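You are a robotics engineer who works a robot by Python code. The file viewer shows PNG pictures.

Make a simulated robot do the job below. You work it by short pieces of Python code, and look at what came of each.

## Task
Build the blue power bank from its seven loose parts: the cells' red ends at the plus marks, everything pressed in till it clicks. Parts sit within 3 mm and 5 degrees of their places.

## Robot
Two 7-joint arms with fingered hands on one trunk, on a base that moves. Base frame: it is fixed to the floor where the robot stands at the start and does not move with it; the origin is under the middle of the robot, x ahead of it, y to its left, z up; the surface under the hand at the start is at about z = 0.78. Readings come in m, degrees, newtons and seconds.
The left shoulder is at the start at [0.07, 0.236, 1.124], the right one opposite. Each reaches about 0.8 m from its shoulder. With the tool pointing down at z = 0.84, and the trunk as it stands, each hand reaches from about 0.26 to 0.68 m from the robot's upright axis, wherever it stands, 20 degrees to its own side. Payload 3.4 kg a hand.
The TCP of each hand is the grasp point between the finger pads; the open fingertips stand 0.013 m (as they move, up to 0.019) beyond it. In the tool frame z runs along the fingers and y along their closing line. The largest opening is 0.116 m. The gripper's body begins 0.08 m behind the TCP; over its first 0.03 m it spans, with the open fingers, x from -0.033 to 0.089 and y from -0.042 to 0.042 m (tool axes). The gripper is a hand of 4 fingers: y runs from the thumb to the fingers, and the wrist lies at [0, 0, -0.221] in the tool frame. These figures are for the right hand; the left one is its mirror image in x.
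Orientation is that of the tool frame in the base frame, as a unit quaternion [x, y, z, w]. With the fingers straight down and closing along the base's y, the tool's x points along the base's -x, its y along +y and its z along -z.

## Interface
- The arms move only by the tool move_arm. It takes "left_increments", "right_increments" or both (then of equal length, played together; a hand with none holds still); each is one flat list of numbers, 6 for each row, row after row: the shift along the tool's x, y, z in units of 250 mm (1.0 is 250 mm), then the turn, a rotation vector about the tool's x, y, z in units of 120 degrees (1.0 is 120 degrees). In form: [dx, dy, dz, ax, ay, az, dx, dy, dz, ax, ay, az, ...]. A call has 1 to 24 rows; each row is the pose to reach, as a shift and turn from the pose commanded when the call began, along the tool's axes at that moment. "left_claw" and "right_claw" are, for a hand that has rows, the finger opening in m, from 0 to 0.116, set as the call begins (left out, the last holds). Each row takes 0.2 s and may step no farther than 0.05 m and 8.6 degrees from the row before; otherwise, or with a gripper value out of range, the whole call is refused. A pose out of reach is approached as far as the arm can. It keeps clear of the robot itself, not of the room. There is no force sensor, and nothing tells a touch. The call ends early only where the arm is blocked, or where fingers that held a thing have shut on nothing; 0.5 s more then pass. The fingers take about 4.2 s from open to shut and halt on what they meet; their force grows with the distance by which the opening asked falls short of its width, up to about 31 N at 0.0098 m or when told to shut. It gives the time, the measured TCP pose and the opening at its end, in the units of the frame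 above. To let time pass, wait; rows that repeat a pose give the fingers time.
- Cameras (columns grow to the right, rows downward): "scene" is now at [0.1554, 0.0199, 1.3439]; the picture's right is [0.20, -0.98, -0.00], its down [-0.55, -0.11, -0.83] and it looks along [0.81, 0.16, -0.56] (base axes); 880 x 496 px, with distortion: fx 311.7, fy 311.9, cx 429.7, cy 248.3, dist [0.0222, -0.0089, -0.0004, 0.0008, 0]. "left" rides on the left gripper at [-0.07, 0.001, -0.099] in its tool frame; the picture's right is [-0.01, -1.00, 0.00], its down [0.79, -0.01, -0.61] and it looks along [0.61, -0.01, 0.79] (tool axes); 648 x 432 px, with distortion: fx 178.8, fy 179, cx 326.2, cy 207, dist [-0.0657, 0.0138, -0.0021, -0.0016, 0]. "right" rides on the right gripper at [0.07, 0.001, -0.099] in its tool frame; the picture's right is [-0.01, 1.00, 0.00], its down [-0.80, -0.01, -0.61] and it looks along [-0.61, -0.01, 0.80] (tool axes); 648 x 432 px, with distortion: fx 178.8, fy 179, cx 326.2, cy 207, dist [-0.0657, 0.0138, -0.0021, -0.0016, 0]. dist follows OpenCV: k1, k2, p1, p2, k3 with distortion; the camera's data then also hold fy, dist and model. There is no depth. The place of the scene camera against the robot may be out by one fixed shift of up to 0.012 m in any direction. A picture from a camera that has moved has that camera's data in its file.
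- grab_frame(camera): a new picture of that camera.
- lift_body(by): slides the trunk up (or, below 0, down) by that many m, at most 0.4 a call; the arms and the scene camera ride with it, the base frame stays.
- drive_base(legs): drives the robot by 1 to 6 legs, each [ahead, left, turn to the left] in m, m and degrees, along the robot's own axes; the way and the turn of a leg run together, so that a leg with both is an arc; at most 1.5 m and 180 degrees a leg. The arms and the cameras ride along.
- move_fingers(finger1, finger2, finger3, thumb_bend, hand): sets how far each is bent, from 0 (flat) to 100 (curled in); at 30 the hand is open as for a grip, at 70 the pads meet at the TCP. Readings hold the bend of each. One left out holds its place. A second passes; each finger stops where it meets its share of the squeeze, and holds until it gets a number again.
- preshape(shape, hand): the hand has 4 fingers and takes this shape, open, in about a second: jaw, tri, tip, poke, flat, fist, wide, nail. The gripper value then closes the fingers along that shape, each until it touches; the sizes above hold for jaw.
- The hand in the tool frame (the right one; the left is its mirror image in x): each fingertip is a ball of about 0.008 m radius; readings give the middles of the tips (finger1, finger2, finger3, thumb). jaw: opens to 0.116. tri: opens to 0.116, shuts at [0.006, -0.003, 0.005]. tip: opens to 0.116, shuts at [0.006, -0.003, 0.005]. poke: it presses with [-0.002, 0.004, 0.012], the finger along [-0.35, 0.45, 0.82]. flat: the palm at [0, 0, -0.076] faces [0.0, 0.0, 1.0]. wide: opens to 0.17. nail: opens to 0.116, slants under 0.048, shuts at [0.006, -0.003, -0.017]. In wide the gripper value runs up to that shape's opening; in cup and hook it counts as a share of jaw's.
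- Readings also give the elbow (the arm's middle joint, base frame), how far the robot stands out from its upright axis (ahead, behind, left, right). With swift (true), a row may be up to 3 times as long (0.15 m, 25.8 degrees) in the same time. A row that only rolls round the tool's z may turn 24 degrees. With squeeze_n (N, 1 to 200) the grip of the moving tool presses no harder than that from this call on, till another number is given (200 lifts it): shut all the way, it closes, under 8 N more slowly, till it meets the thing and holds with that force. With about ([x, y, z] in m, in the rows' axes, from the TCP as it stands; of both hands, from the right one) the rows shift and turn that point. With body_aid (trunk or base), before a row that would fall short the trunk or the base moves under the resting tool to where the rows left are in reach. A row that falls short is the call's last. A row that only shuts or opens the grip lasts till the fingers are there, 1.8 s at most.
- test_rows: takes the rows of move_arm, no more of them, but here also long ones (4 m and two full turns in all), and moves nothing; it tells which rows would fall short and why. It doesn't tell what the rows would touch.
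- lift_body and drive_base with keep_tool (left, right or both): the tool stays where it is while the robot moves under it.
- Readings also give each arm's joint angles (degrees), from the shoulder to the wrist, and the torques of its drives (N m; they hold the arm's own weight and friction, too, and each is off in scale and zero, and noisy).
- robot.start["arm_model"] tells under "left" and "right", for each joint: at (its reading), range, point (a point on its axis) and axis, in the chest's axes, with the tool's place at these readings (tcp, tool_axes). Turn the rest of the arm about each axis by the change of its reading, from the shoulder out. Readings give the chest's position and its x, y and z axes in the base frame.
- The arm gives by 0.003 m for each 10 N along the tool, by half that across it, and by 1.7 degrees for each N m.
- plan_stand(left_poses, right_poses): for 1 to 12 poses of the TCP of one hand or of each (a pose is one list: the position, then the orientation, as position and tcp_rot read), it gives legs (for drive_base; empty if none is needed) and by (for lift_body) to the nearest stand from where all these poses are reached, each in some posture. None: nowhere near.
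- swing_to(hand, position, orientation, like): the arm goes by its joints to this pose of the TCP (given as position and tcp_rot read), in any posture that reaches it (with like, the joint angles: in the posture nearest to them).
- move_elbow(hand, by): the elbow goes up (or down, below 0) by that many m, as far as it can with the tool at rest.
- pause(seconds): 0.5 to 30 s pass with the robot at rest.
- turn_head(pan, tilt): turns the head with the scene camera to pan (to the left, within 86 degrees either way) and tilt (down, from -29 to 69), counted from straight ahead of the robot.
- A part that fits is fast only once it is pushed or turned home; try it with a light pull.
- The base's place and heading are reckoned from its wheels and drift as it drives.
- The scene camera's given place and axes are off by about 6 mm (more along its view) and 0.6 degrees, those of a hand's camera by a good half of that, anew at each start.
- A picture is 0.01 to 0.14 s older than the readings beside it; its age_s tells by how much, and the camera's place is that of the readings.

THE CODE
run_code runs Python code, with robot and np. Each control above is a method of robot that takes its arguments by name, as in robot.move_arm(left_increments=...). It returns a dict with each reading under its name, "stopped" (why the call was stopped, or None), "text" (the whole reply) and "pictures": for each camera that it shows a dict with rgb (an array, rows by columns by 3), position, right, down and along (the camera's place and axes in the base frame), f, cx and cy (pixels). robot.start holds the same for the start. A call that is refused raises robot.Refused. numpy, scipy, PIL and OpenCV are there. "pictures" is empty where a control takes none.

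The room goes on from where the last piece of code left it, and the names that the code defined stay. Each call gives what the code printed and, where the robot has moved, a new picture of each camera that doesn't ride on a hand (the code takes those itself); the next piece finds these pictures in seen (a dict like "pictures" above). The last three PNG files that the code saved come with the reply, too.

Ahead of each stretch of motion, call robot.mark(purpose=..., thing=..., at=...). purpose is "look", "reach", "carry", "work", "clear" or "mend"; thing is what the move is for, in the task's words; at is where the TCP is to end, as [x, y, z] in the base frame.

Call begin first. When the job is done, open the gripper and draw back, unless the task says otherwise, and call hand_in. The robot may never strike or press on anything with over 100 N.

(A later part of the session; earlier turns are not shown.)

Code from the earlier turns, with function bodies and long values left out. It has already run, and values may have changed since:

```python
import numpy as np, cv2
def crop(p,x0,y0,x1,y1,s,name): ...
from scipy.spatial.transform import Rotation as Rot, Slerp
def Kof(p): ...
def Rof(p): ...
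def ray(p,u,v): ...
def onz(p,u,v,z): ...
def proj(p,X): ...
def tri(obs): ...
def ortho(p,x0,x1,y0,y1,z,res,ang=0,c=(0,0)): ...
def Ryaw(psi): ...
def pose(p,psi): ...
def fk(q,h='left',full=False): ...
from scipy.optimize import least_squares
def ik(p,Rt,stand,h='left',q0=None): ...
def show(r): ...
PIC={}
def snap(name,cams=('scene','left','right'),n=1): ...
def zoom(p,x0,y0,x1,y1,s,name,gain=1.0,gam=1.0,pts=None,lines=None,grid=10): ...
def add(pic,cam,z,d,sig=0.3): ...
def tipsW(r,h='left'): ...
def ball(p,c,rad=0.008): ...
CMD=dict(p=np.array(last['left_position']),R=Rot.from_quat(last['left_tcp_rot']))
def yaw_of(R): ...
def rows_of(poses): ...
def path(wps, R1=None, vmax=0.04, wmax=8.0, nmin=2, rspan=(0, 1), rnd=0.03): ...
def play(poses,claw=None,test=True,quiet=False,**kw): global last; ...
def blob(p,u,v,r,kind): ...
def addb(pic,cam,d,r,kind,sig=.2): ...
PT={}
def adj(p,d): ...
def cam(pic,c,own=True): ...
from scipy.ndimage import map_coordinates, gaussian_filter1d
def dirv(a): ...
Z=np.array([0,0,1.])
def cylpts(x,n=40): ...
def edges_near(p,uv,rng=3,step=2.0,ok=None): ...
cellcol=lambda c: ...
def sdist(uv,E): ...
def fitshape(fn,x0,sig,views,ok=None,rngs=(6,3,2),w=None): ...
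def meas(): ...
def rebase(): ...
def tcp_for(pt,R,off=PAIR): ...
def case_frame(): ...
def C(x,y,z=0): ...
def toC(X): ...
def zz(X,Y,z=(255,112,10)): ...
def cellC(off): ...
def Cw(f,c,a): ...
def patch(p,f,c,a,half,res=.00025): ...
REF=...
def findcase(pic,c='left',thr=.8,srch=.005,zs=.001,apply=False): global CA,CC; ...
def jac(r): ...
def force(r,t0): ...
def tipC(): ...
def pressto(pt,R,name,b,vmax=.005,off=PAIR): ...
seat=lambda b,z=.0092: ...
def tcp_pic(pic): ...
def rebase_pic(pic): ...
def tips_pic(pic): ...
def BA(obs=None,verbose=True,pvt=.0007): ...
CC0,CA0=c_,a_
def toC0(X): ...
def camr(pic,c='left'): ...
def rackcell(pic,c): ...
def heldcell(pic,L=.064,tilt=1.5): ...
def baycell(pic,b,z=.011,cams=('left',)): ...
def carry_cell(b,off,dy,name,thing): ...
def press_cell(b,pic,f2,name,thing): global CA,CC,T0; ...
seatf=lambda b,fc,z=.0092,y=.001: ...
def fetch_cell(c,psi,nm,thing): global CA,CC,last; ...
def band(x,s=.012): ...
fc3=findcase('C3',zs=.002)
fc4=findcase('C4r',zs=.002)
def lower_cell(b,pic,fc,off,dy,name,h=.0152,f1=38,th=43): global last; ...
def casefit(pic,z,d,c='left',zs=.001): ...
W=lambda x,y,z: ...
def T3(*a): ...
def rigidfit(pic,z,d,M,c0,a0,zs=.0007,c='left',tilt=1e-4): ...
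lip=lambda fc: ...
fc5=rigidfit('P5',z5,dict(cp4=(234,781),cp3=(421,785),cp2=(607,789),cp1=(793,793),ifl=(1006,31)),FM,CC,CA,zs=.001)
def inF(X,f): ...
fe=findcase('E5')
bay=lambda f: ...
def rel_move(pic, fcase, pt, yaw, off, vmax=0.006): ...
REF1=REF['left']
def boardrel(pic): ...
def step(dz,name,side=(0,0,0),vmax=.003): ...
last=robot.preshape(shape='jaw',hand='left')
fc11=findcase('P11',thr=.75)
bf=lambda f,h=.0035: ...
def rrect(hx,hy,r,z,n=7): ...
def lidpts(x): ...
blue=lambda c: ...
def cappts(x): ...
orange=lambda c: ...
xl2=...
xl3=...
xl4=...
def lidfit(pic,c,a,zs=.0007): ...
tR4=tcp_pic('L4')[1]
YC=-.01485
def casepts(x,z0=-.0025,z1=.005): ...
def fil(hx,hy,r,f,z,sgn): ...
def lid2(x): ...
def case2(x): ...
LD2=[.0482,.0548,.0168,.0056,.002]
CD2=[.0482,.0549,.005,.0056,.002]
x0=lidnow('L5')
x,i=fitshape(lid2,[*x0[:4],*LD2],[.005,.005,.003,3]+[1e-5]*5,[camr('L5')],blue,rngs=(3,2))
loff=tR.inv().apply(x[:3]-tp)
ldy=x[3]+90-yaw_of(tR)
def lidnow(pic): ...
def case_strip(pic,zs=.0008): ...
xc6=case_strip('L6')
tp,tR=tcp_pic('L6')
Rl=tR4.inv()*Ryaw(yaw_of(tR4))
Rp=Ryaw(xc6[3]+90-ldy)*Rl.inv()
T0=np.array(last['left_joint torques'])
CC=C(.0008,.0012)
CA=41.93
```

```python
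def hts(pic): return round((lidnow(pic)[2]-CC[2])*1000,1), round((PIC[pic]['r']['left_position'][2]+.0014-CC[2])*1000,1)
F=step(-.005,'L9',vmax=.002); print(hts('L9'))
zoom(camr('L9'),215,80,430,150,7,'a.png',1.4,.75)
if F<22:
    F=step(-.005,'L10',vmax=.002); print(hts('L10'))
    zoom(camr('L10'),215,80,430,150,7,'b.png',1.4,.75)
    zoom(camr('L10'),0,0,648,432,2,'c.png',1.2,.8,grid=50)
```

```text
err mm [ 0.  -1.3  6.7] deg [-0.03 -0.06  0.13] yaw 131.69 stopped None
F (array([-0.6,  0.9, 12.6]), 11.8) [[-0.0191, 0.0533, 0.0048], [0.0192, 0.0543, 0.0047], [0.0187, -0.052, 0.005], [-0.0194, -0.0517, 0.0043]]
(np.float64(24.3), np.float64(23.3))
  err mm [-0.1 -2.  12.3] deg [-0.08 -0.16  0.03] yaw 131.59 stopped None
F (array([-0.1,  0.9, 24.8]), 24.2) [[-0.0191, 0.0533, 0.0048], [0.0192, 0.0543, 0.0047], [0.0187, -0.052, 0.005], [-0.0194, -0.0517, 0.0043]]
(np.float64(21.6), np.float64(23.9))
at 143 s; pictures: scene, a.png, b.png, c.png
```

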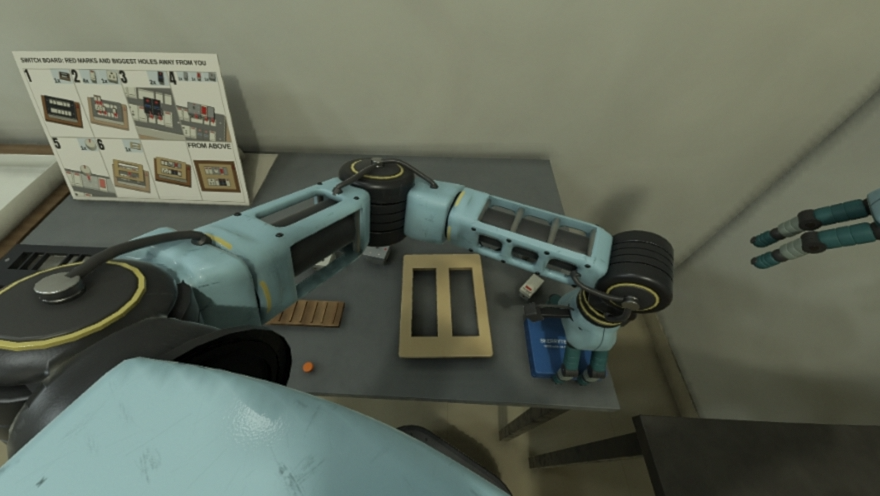

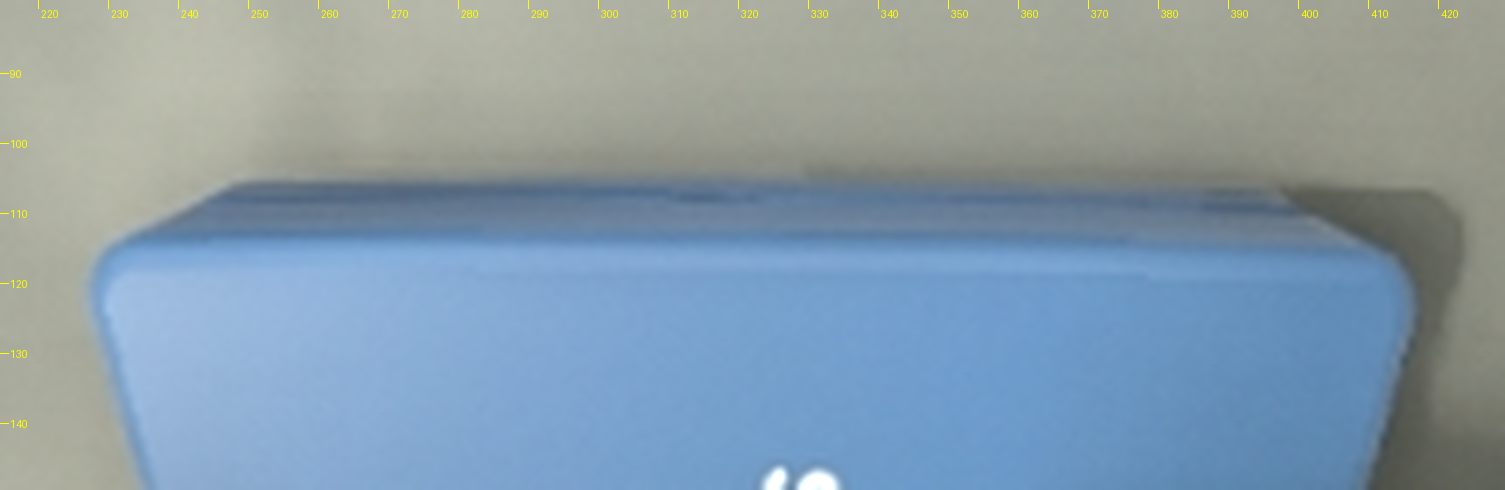

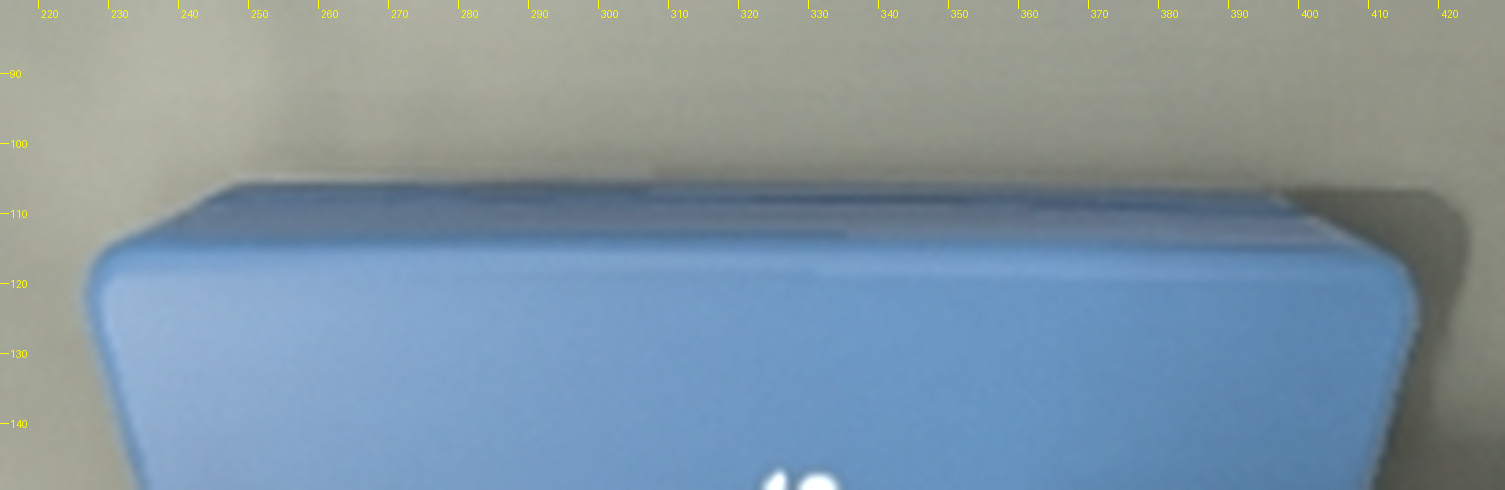

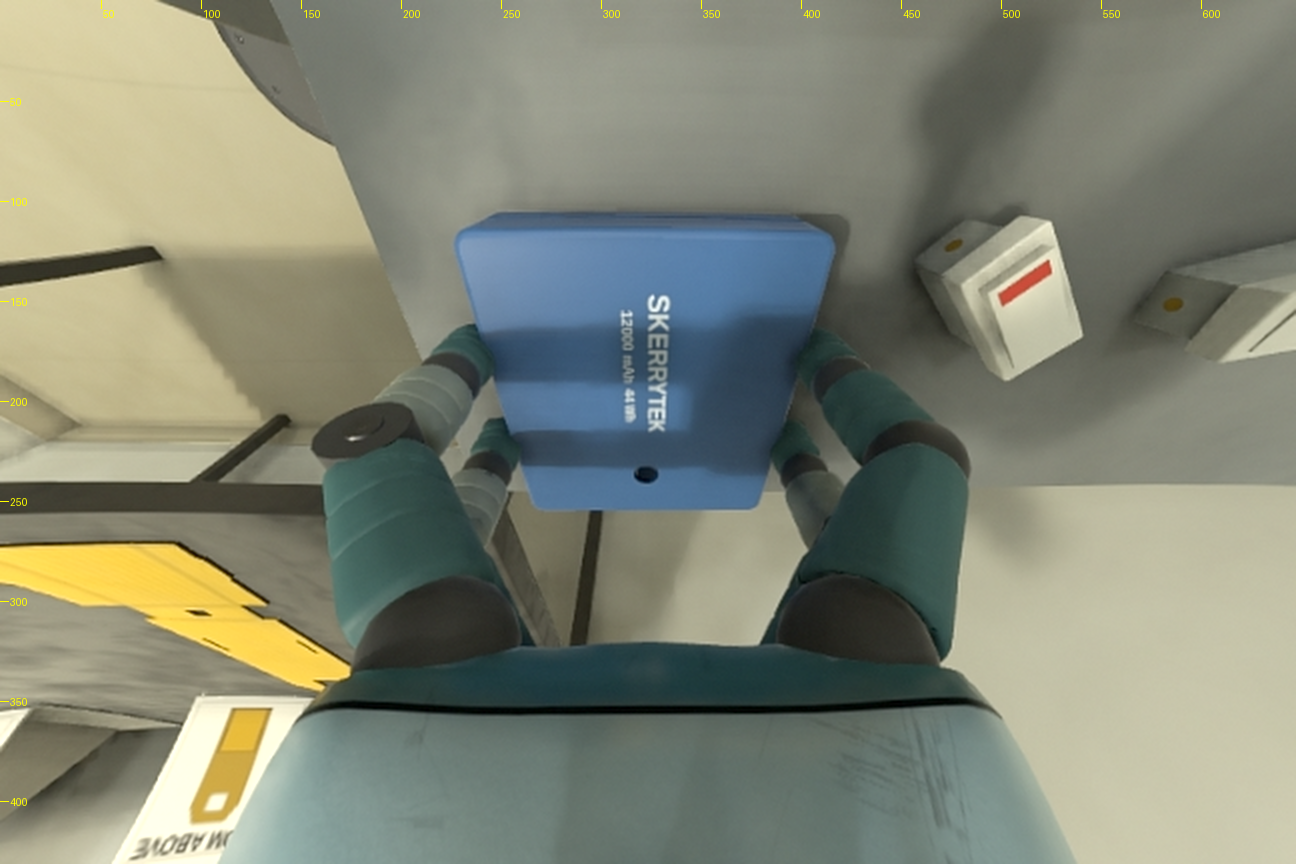

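```python
snap('L11',n=8)
zoom(camr('L11','right'),430,0,580,90,9,'a.png',1.8,.75)
pD=cam('D0','left'); f0=(CC0,CA0)
ln=[Cw([[-.03,y,z],[-.02,y,z]],*f0) for y,z in [(.040,-.0025),(.040,.005),(.0375,.0093),(.0345,.0093)]]+[Cw([[.02,y,z],[.03,y,z]],*f0) for y,z in [(.040,-.003),(.040,.007)]]
zoom(pD,275,288,330,325,24,'b.png',1.4,.75,lines=ln)
pR=cam('A0','right')
ln=[Cw([[x0,y,z],[x0+.006,y,z]],*f0) for x0,y,z in [(-.02,-.0697,-.0025),(-.02,-.0697,.005),(-.01,-.0697,.007),(-.04,-.0697,.005),(-.04,-.0672,.0093),(-.04,-.0642,.0093)]]
zoom(pR,445,78,490,120,24,'c.png',1.6,.75,lines=ln)
```

```text
at 143 s; pictures: a.png, b.png, c.png
```

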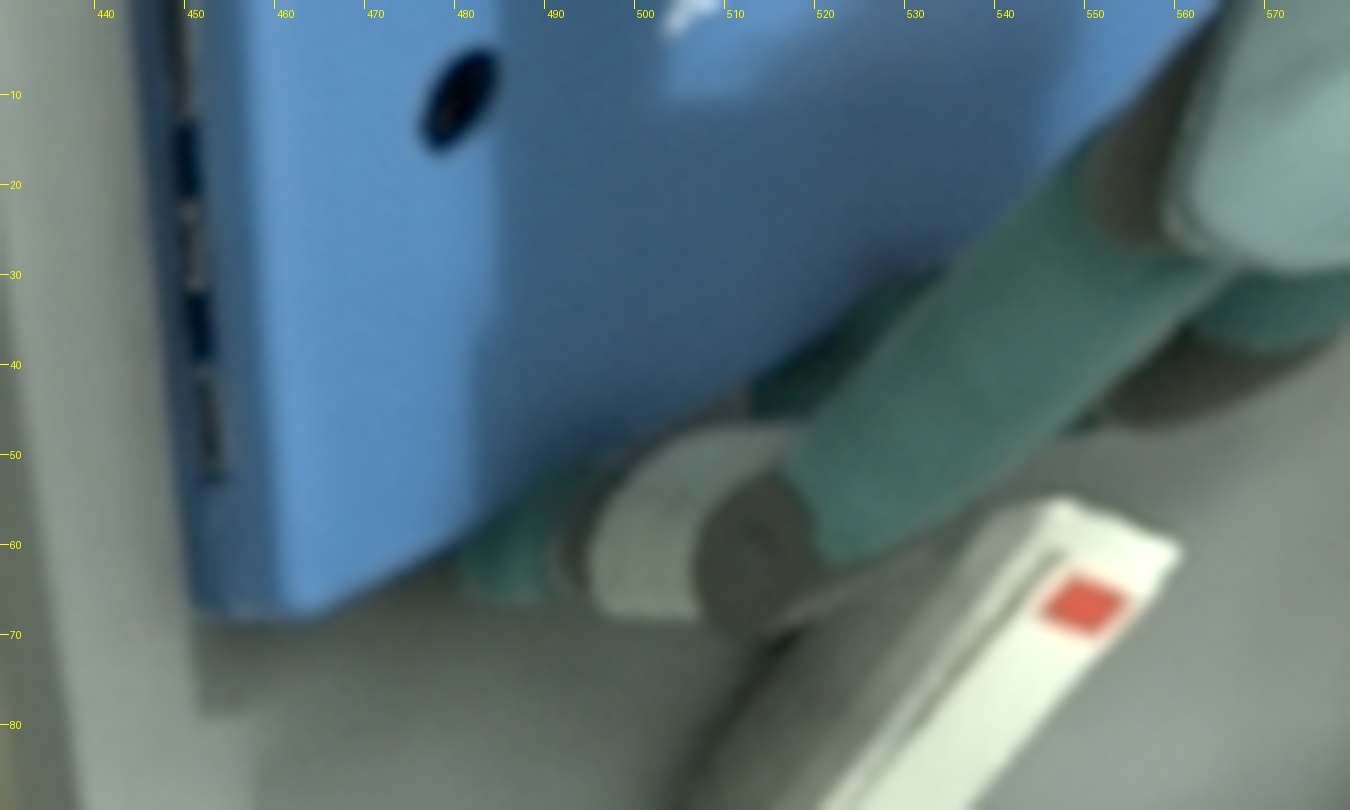

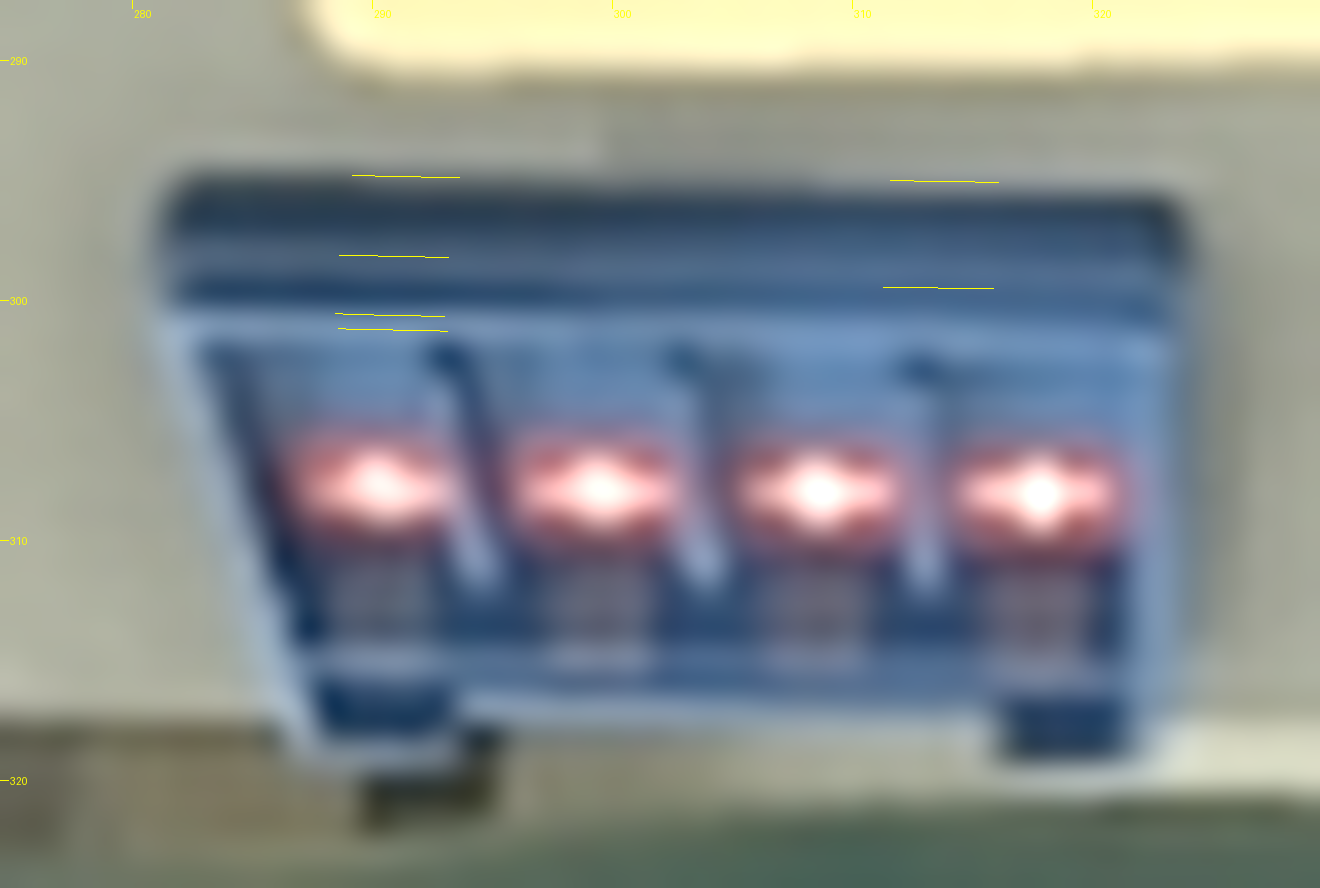

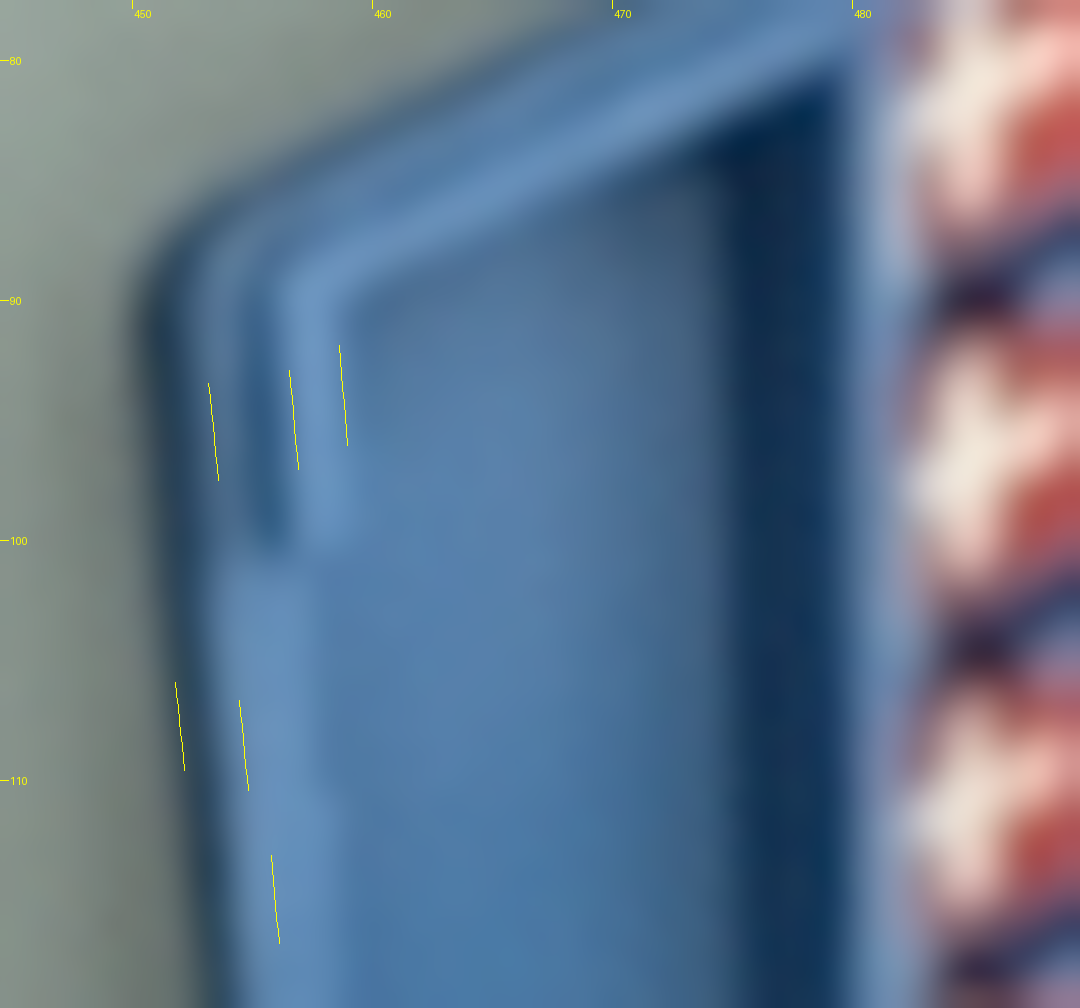

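```python
pR=camr('L11','right'); l=lidnow('L11'); lc=Cw([0,-YC,0],l[:3],l[3])[0]; fL=(np.r_[lc[:2],CC[2]],l[3]); print(inF(fL[0],(CC,CA)))
a=pR['rgb'].astype(float)
for v in (17,37,60):
    print(v,[(u,int(a[v-1:v+2,u].mean())) for u in range(443,464)])
def uat(y,z,v,f=fL,p=pR):
    q=proj(p,Cw([[x_,y,z] for x_ in np.linspace(-.05,.06,50)],*f)); return round(float(np.interp(v,q[:,1],q[:,0])),2)
for v in (17,37,60): print(v,'bottom',uat(-.0695,-.0015,v),'shoulder',uat(-.0697,.0044,v),'usbtop',uat(-.0697,.0102,v),'top22',uat(-.0691,.0212,v),'top24',uat(-.0691,.0237,v))
u,v,_=blob(pR,480.5,11,9,'dark'); print('hole',u,v,[proj(pR,Cw([0,-.0458,z],*fL))[0] for z in (.0218,.0243)])
zoom(camr('C0'),0,90,45,190,12,'a.png',1.6,.75)
```

```text
[-1.  -0.5  0. ]
17 [(443, 50), (444, 46), (445, 37), (446, 25), (447, 20), (448, 17), (449, 9), (450, 5), (451, 10), (452, 23), (453, 34), (454, 36), (455, 36), (456, 38), (457, 44), (458, 55), (459, 65), (460, 70), (461, 71), (462, 70), (463, 69)]
37 [(443, 53), (444, 49), (445, 46), (446, 43), (447, 36), (448, 24), (449, 19), (450, 15), (451, 7), (452, 6), (453, 13), (454, 26), (455, 32), (456, 34), (457, 36), (458, 41), (459, 52), (460, 63), (461, 69), (462, 70), (463, 68)]
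60 [(443, 59), (444, 57), (445, 55), (446, 52), (447, 50), (448, 47), (449, 42), (450, 30), (451, 23), (452, 25), (453, 28), (454, 30), (455, 31), (456, 32), (457, 34), (458, 35), (459, 37), (460, 44), (461, 55), (462, 63), (463, 66)]
17 bottom 448.33 shoulder 450.92 usbtop 453.73 top22 459.95 top24 461.3
37 bottom 450.15 shoulder 452.59 usbtop 455.25 top22 461.11 top24 462.38
60 bottom 452.4 shoulder 454.68 usbtop 457.16 top22 462.63 top24 463.82
hole 480.9720695970696 10.40018315018315 [array([482.3797,  12.8769]), array([483.9752,  12.1982])]
at 143 s; pictures: a.png
```

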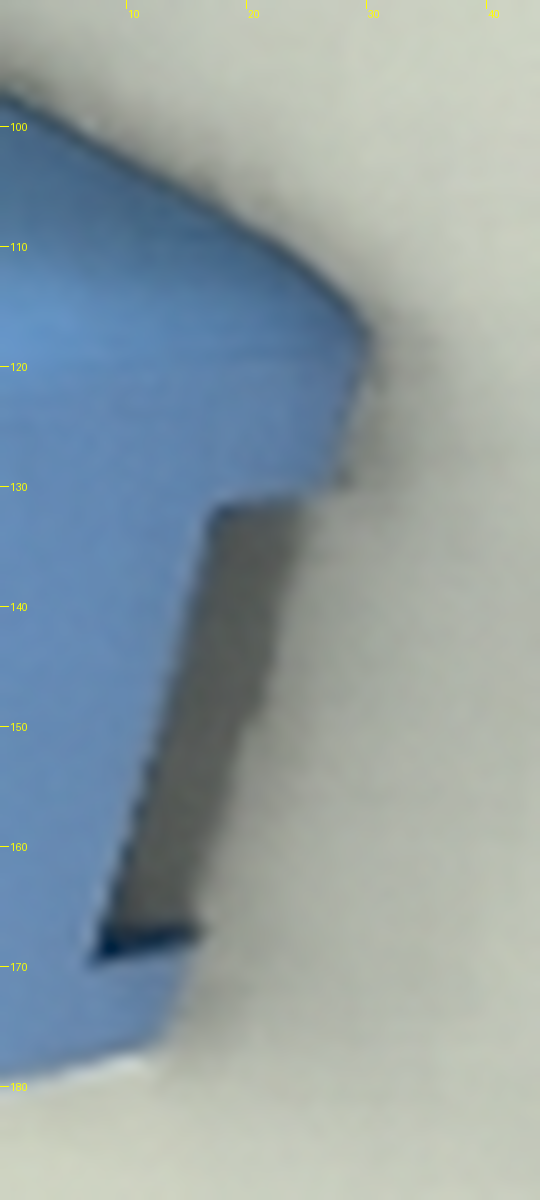

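```python
p=cam('C0','left'); zt_=CC0[2]-.0028
for bot,top in [((322,490),(210,512)),((160,1040),(88,965))]:
    Bp=onz(p,*zz(*bot,(0,90,12)),zt_); print(Bp)
B1=onz(p,*zz(322,490,(0,90,12)),zt_);B2=onz(p,*zz(160,1040,(0,90,12)),zt_); n=np.cross(B2-B1,Z); n/=np.linalg.norm(n)
for top in [(210,512),(88,965),(150,740)]:
    d=ray(p,*zz(*top,(0,90,12))); t=(B1-p['position'])@n/(d@n); print('notch h',(p['position']+t*d)[2]-zt_)
print('hole z - table',PT['lh'][2]-zt_)
# height of the camera in each lid picture from fixed marks (red mark, two brass screws)
for k in ['L6','L7','L8','L9','L10']:
    p=camr(k); x0=lidnow(k)
    x,i=fitshape(lambda x:[q for q in lid2(x)[:5]],x0,[.005,.005,.003,3]+[1e-5]*5,[p],blue,rngs=(2,2))
    X=[onz(camr('L10'),512.5,141.5,.812),onz(camr('L10'),476.5,122.5,.79),onz(camr('L10'),586,152,.79)]
    uv=proj(p,X); bl=[blob(p,*uv[0],20,'red')[:2],blob(p,*uv[1],9,'orange')[:2],blob(p,*uv[2],9,'orange')[:2]]
    a=p['rgb'].astype(float); pr=(a[28:33,130:175,0]-a[28:33,130:175,2]*0).mean(0); pr2=(a[98:103,160:205,0]-a[98:103,160:205,2]).mean(0)
    g=-gaussian_filter1d(pr2,1,order=1); j=g.argmax(); e=160+j+.5*(g[j-1]-g[j+1])/(g[j-1]-2*g[j]+g[j+1])
    print(k,np.round(np.ravel(bl),2),'table edge u',round(e,2),'lid in hand dz',round((x[2]-x0[2])*1000,2),hts(k))
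```

```text
[0.6365 0.5155 0.7805]
[0.651  0.5874 0.7805]
notch h 0.0044672458178722785
notch h 0.004521554870107525
notch h 0.004512732064902991
hole z - table 0.01677787221739313
L6 [480.08 129.26 453.18 114.99 550.91 141.42] table edge u 198.66 lid in hand dz 0.18 (np.float64(44.6), np.float64(45.2))
L7 [499.2  136.72 467.12 119.83 571.93 148.78] table edge u 185.42 lid in hand dz 0.16 (np.float64(29.1), np.float64(29.5))
L8 [508.5  139.92 474.04 121.66 581.76 151.  ] table edge u 181.77 lid in hand dz 0.38 (np.float64(24.7), np.float64(24.9))
L9 [510.89 140.57 475.61 122.04 584.38 151.61] table edge u 179.48 lid in hand dz 0.85 (np.float64(24.3), np.float64(23.3))
L10 [512.34 141.11 476.6  122.25 586.04 151.76] table edge u 178.14 lid in hand dz 1.52 (np.float64(21.6), np.float64(23.9))
at 143 s; pictures: none, as the robot has not moved
```

```python
def lidlevel(k):
    p=camr(k); x0=lidnow(k)
    x,i=fitshape(lambda x:[q for q in lid2(x)[:5]],x0+np.r_[0,0,.001,np.zeros(6)],[.005,.005,.003,3]+[1e-5]*5,[p],blue,rngs=(2.5,2))
    uv=proj(p,X); s2=blob(p,*uv[2],9,'orange')
    a=p['rgb'].astype(float); pr2=(a[98:103,160:205,0]-a[98:103,160:205,2]).mean(0)
    g=-gaussian_filter1d(pr2,1,order=1); j=g.argmax(); e=160+j+.5*(g[j-1]-g[j+1])/(g[j-1]-2*g[j]+g[j+1])
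    hh=29.3+(1000/(s2[0]-e)-2.587)/.01624; dz=(x[2]-x0[2])*1000-.17
    print(k,'hand',round(hh,2),'slip',round(dz,2),'lid top',round(hh+dz,2),hts(k))
lidlevel('L10')
F=step(-.006,'L12',vmax=.002); lidlevel('L12')
snap('L12',n=6); lidlevel('L12')
a=PIC['L12']['right']['rgb'].astype(float)
for v in (17,37,60): print(v,[(u,int(a[v-1:v+2,u].mean())) for u in range(443,464)])
zoom(camr('L12'),215,80,430,150,7,'a.png',1.4,.75)
```

```text
L10 hand 20.96 slip 1.33 lid top 22.29 (np.float64(21.6), np.float64(23.9))
  err mm [-1.  -2.6 16.3] deg [-0.12 -0.27  0.03] yaw 131.58 stopped None
F (array([-1.3,  2.2, 36.9]), 35.1) [[-0.0191, 0.0533, 0.0048], [0.0192, 0.0543, 0.0047], [0.0187, -0.052, 0.005], [-0.0194, -0.0517, 0.0043]]
L12 hand 19.86 slip 2.1 lid top 21.95 (np.float64(21.7), np.float64(21.9))
L12 hand 19.81 slip 2.1 lid top 21.9 (np.float64(21.7), np.float64(21.9))
17 [(443, 49), (444, 41), (445, 28), (446, 22), (447, 19), (448, 9), (449, 4), (450, 10), (451, 24), (452, 34), (453, 37), (454, 37), (455, 39), (456, 45), (457, 56), (458, 65), (459, 70), (460, 71), (461, 71), (462, 70), (463, 69)]
37 [(443, 52), (444, 49), (445, 46), (446, 39), (447, 28), (448, 21), (449, 16), (450, 9), (451, 6), (452, 13), (453, 27), (454, 35), (455, 38), (456, 38), (457, 43), (458, 52), (459, 62), (460, 69), (461, 70), (462, 69), (463, 68)]
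60 [(443, 60), (444, 57), (445, 53), (446, 50), (447, 48), (448, 43), (449, 34), (450, 25), (451, 25), (452, 29), (453, 31), (454, 32), (455, 33), (456, 34), (457, 35), (458, 38), (459, 44), (460, 55), (461, 64), (462, 68), (463, 68)]
at 144 s; pictures: scene, a.png
```

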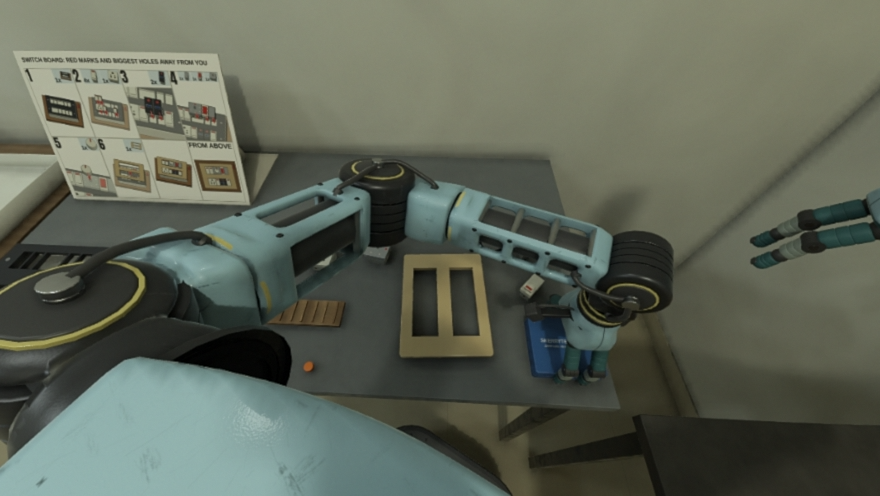

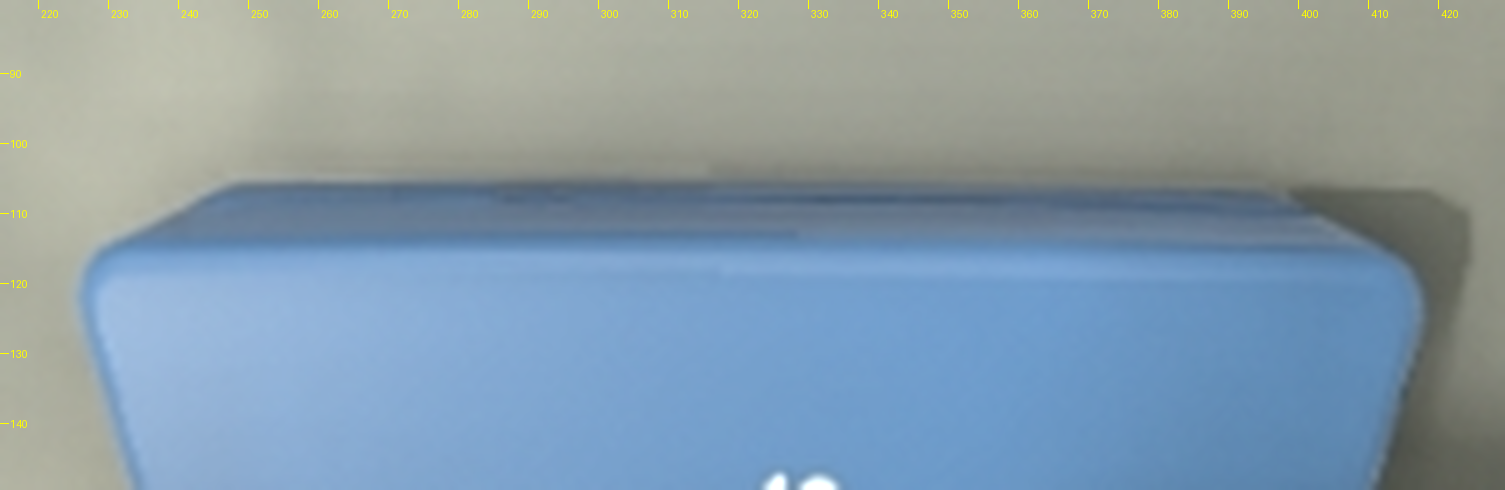

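```python
F=step(.0235,'L13',vmax=.005); snap('L13',n=6); lidlevel('L13')
a=PIC['L13']['right']['rgb'].astype(float)
for v in (17,37,60): print(v,[(u,int(a[v-1:v+2,u].mean())) for u in range(445,468)])
zoom(camr('L13'),215,80,440,150,7,'a.png',1.4,.75)
zoom(camr('L13','right'),430,0,580,90,9,'b.png',1.8,.75)
```

```text
err mm [-1.9 -3.   0.2] deg [0.06 0.15 0.13] yaw 131.69 stopped None
F (array([ 0.6, -0.4, -4.4]), -4.0) [[-0.0194, 0.0549, 0.0046], [0.0192, 0.0543, 0.0047], [0.0187, -0.052, 0.005], [-0.0194, -0.0517, 0.0043]]
L13 hand 28.05 slip -0.09 lid top 27.96 (np.float64(28.6), np.float64(29.3))
17 [(445, 38), (446, 28), (447, 22), (448, 23), (449, 24), (450, 24), (451, 21), (452, 10), (453, 4), (454, 7), (455, 19), (456, 29), (457, 33), (458, 34), (459, 35), (460, 40), (461, 50), (462, 61), (463, 67), (464, 71), (465, 71), (466, 69), (467, 68)]
37 [(445, 49), (446, 45), (447, 38), (448, 29), (449, 24), (450, 24), (451, 26), (452, 25), (453, 18), (454, 11), (455, 11), (456, 20), (457, 30), (458, 34), (459, 35), (460, 36), (461, 41), (462, 50), (463, 60), (464, 67), (465, 68), (466, 68), (467, 67)]
60 [(445, 59), (446, 56), (447, 53), (448, 49), (449, 42), (450, 31), (451, 23), (452, 25), (453, 27), (454, 28), (455, 27), (456, 25), (457, 31), (458, 33), (459, 34), (460, 34), (461, 36), (462, 38), (463, 44), (464, 55), (465, 63), (466, 68), (467, 68)]
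at 146 s; pictures: scene, a.png, b.png
```

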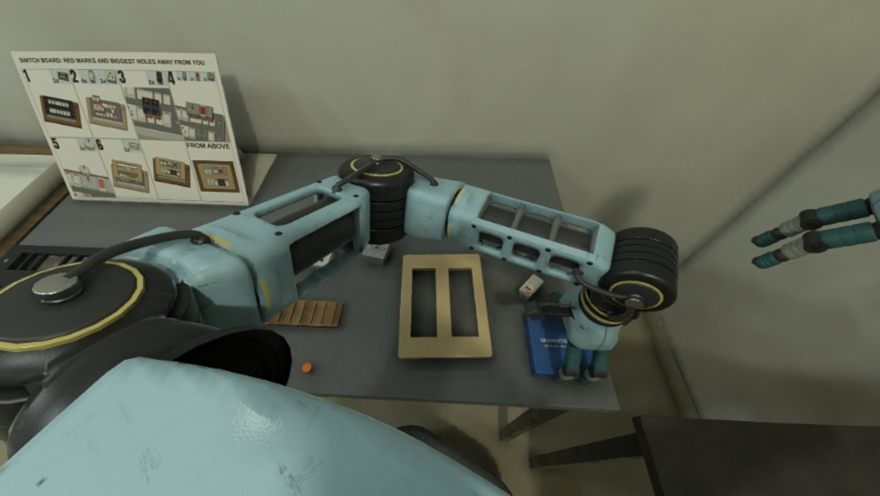

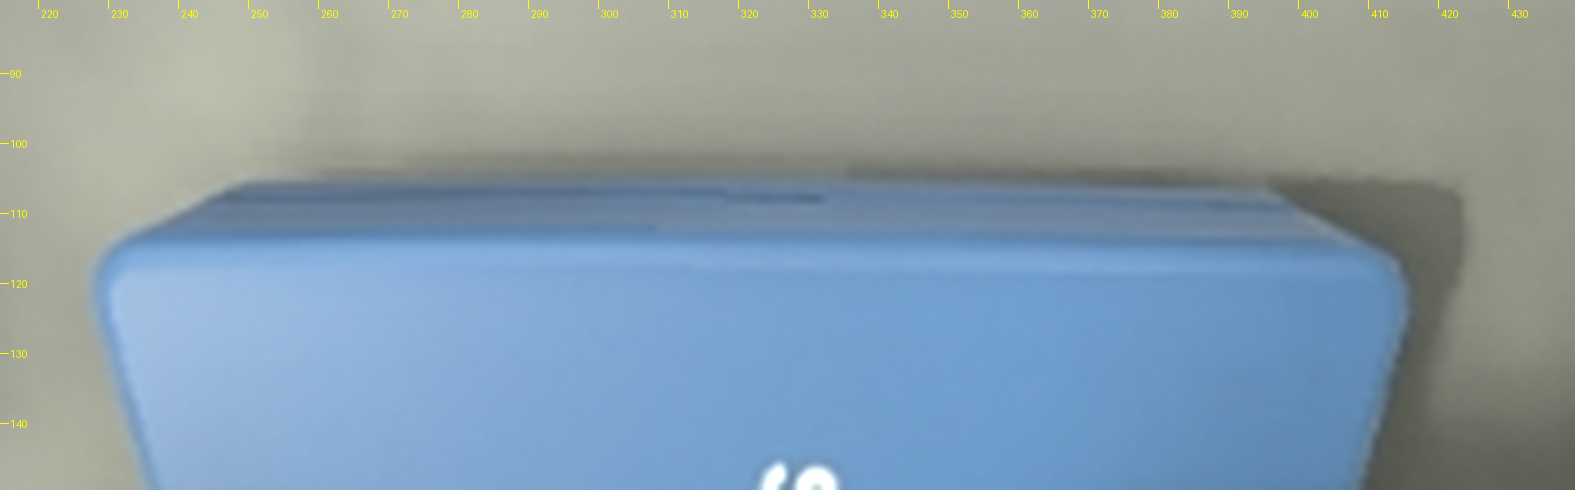

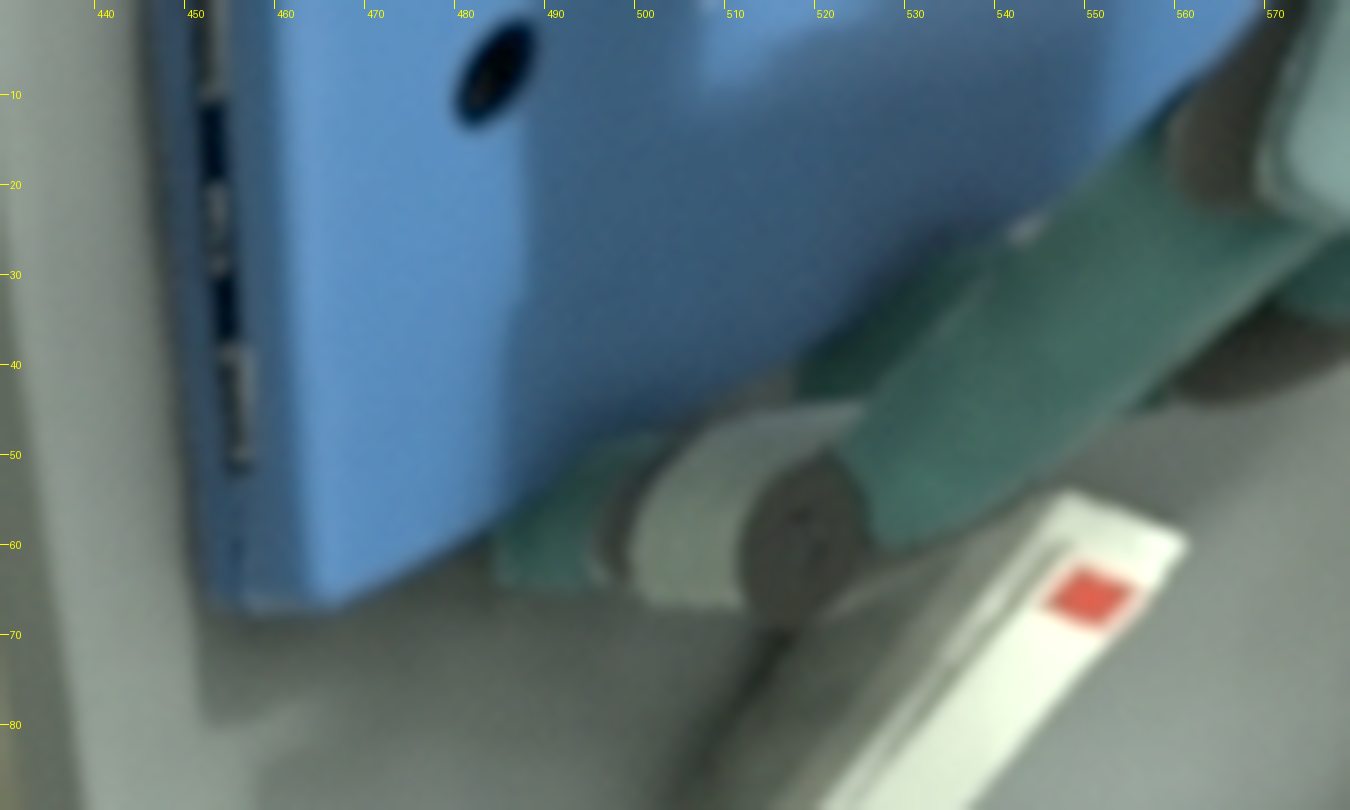

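```python
play(path([CMD['p']-[0,0,.0085]],vmax=.003),test=False,quiet=True); print(force(last,T0))
robot.mark(purpose='clear',thing='lid',at=list(map(float,CMD['p']+[0,0,.04])))
last=robot.preshape(shape='tip',hand='left'); show(last)
snap('L14',n=3)
Rg=Ryaw(131.7); g=tcp_for([.3865,.2722,.790],Rg); D=np.array([-.083,-.125,0])
print(ik(g,Rg,(.2346,-.165,14.4,0)),ik(g+[0,0,.06],Rg,(.2346,-.165,14.4,0)))
rebase(); ps=path([CMD['p']+[0,0,.065],g-D+[0,0,.06]],Rg,vmax=.035,rnd=.035)
print(len(ps),robot.test_rows(left_increments=rows_of(ps))['text'])
```

```text
err mm [-0.1 -3.   2.5] deg [0.06 0.15 0.13] yaw 131.69 stopped None
(array([-0.9,  0.6,  3.9]), 3.2)
t 147.9 stopped None pos [0.7033, -0.0035, 0.8023] rot [0.912, -0.409, 0.001, -0.001] w 0.1159
  q [69.2, 7.6, -86.8, 93.7, -110.9, 91.6, 112.6] tq [11.11, -1.1, 6.07, 2.11, -0.06, 0.11, -0.02]
  tips [[-0.019, 0.065, 0.0059], [0.019, 0.0638, 0.0062], [0.0193, -0.0646, 0.0049], [-0.0189, -0.065, 0.0053]] bend [31.0, 32.0, 31.0, 29.0]
(array([  26.,  109.,  -59.,  138., -102.,   57.,   66.]), np.float64(0.0), array([0.16, 0.33, 1.19])) (array([ 40., 115., -59., 142., -91.,  65.,  60.]), np.float64(0.0), array([0.13, 0.32, 1.2 ]))
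16 left hand would fall short: row 12, 13, 14 (row 12: joint 4 at its end (1 is at the shoulder); short by 0.023 m and 0.0 degrees; another posture of the arm reaches the last pose; with body_aid the robot looks for a place from which the rows are in reach)
left fingertips at the last pose, as now bent (base frame): [[0.421, 0.355, 0.85], [0.447, 0.327, 0.849], [0.544, 0.413, 0.85], [0.518, 0.441, 0.85]]
at 148 s; pictures: scene
```

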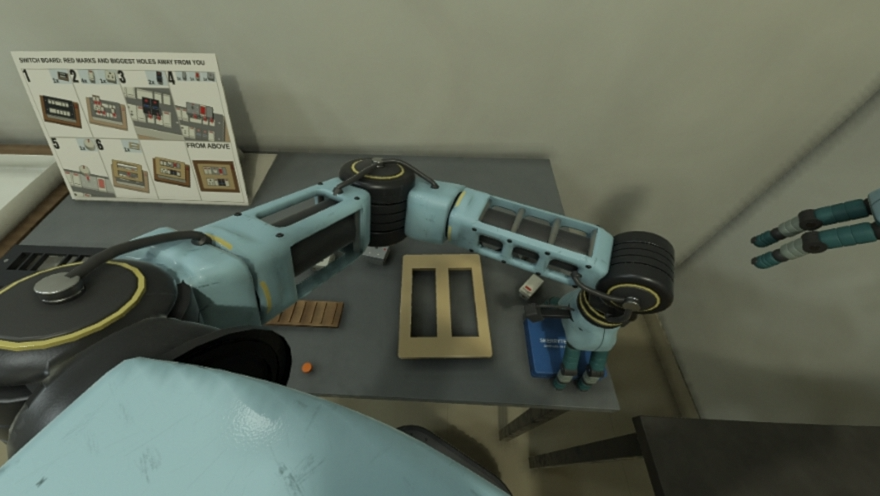

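```python
D=np.array([-.088,-.133,0])
ps=path([CMD['p']+[0,0,.065],[.62,.31,.865],g-D+[0,0,.06]],Rg,vmax=.038,rnd=.06)
t=robot.test_rows(left_increments=rows_of(ps))['text']; print(len(ps),t)
if t.startswith('every'):
    robot.mark(purpose='reach',thing='button',at=list(map(float,g)))
    play(ps,claw=.028,test=False)
    snap('K00',n=4,cams=('scene','right','left'))
    bl=Rot.from_euler('z',-14.4,degrees=True).apply(D)
    last=robot.drive_base(legs=[[float(bl[0]),float(bl[1]),0]]); show(last); print(last['robot x, y, heading']); rebase()
    snap('K0',n=4)
    p=camr('K0'); a=p['rgb'].astype(float); m=(a[...,0]>1.35*a[...,1])&(a[...,0]>2.5*a[...,2])&(a[...,0]>120); m[:,:270]=0; m[:,380:]=0; m[200:]=0; m[:80]=0
    ys,xs=np.nonzero(m); c0=onz(p,np.median(xs),np.median(ys),.79)
    xk,i=fitshape(cappts,[*c0[:2],.791,.0072,.0053],[.005,.005,.0007,.0001,.0002],[p],orange,rngs=(5,3,2)); print(xk,i)
    zoom(p,0,0,648,432,2,'a.png',1.1,.9,lines=cappts(xk),grid=50)
    zoom(camr('K0','right'),440,20,600,190,7,'b.png',1.7,.75)
    zoom(camr('K0','scene'),490,235,600,325,11,'c.png',1.5,.75)
```

```text
16 every row is in reach
left fingertips at the last pose, as now bent (base frame): [[0.426, 0.363, 0.85], [0.452, 0.335, 0.849], [0.549, 0.421, 0.85], [0.523, 0.449, 0.85]]
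t 152.3 stopped None pos [0.4875, 0.3923, 0.8564] rot [0.912, -0.409, 0.001, -0.001] w 0.0277
  q [64.1, 112.6, -79.0, 141.0, -94.3, 74.0, 57.4] tq [1.32, 4.43, 4.98, 0.48, -0.04, -0.01, -0.03]
  tips [[-0.0191, 0.0223, 0.0039], [0.0188, 0.0217, 0.0045], [0.0196, -0.0219, 0.0052], [-0.0192, -0.0222, 0.0049]] bend [60.0, 60.0, 60.0, 60.0]
  err mm [0.5 1.1 1.4] deg [ 0.06 -0.15 -0.01] yaw 131.69 stopped None
t 153.8 stopped None pos [0.4028, 0.2645, 0.8542] rot [0.912, -0.41, 0.001, 0.001] w 0.0277
  q [64.1, 112.4, -79.0, 140.9, -94.3, 74.1, 57.4] tq [2.32, 4.61, 4.89, 0.46, 0.06, -0.04, -0.11]
  tips [[-0.0191, 0.0223, 0.0039], [0.0188, 0.0217, 0.0045], [0.0196, -0.0219, 0.0052], [-0.0192, -0.0222, 0.0049]] bend [60.0, 60.0, 60.0, 60.0]
[0.2337, -0.1766, 14.2]
[0.3892 0.2747 0.7909 0.0071 0.0053] [(32, 0.17)]
at 154 s; pictures: scene, a.png, b.png, c.png
```

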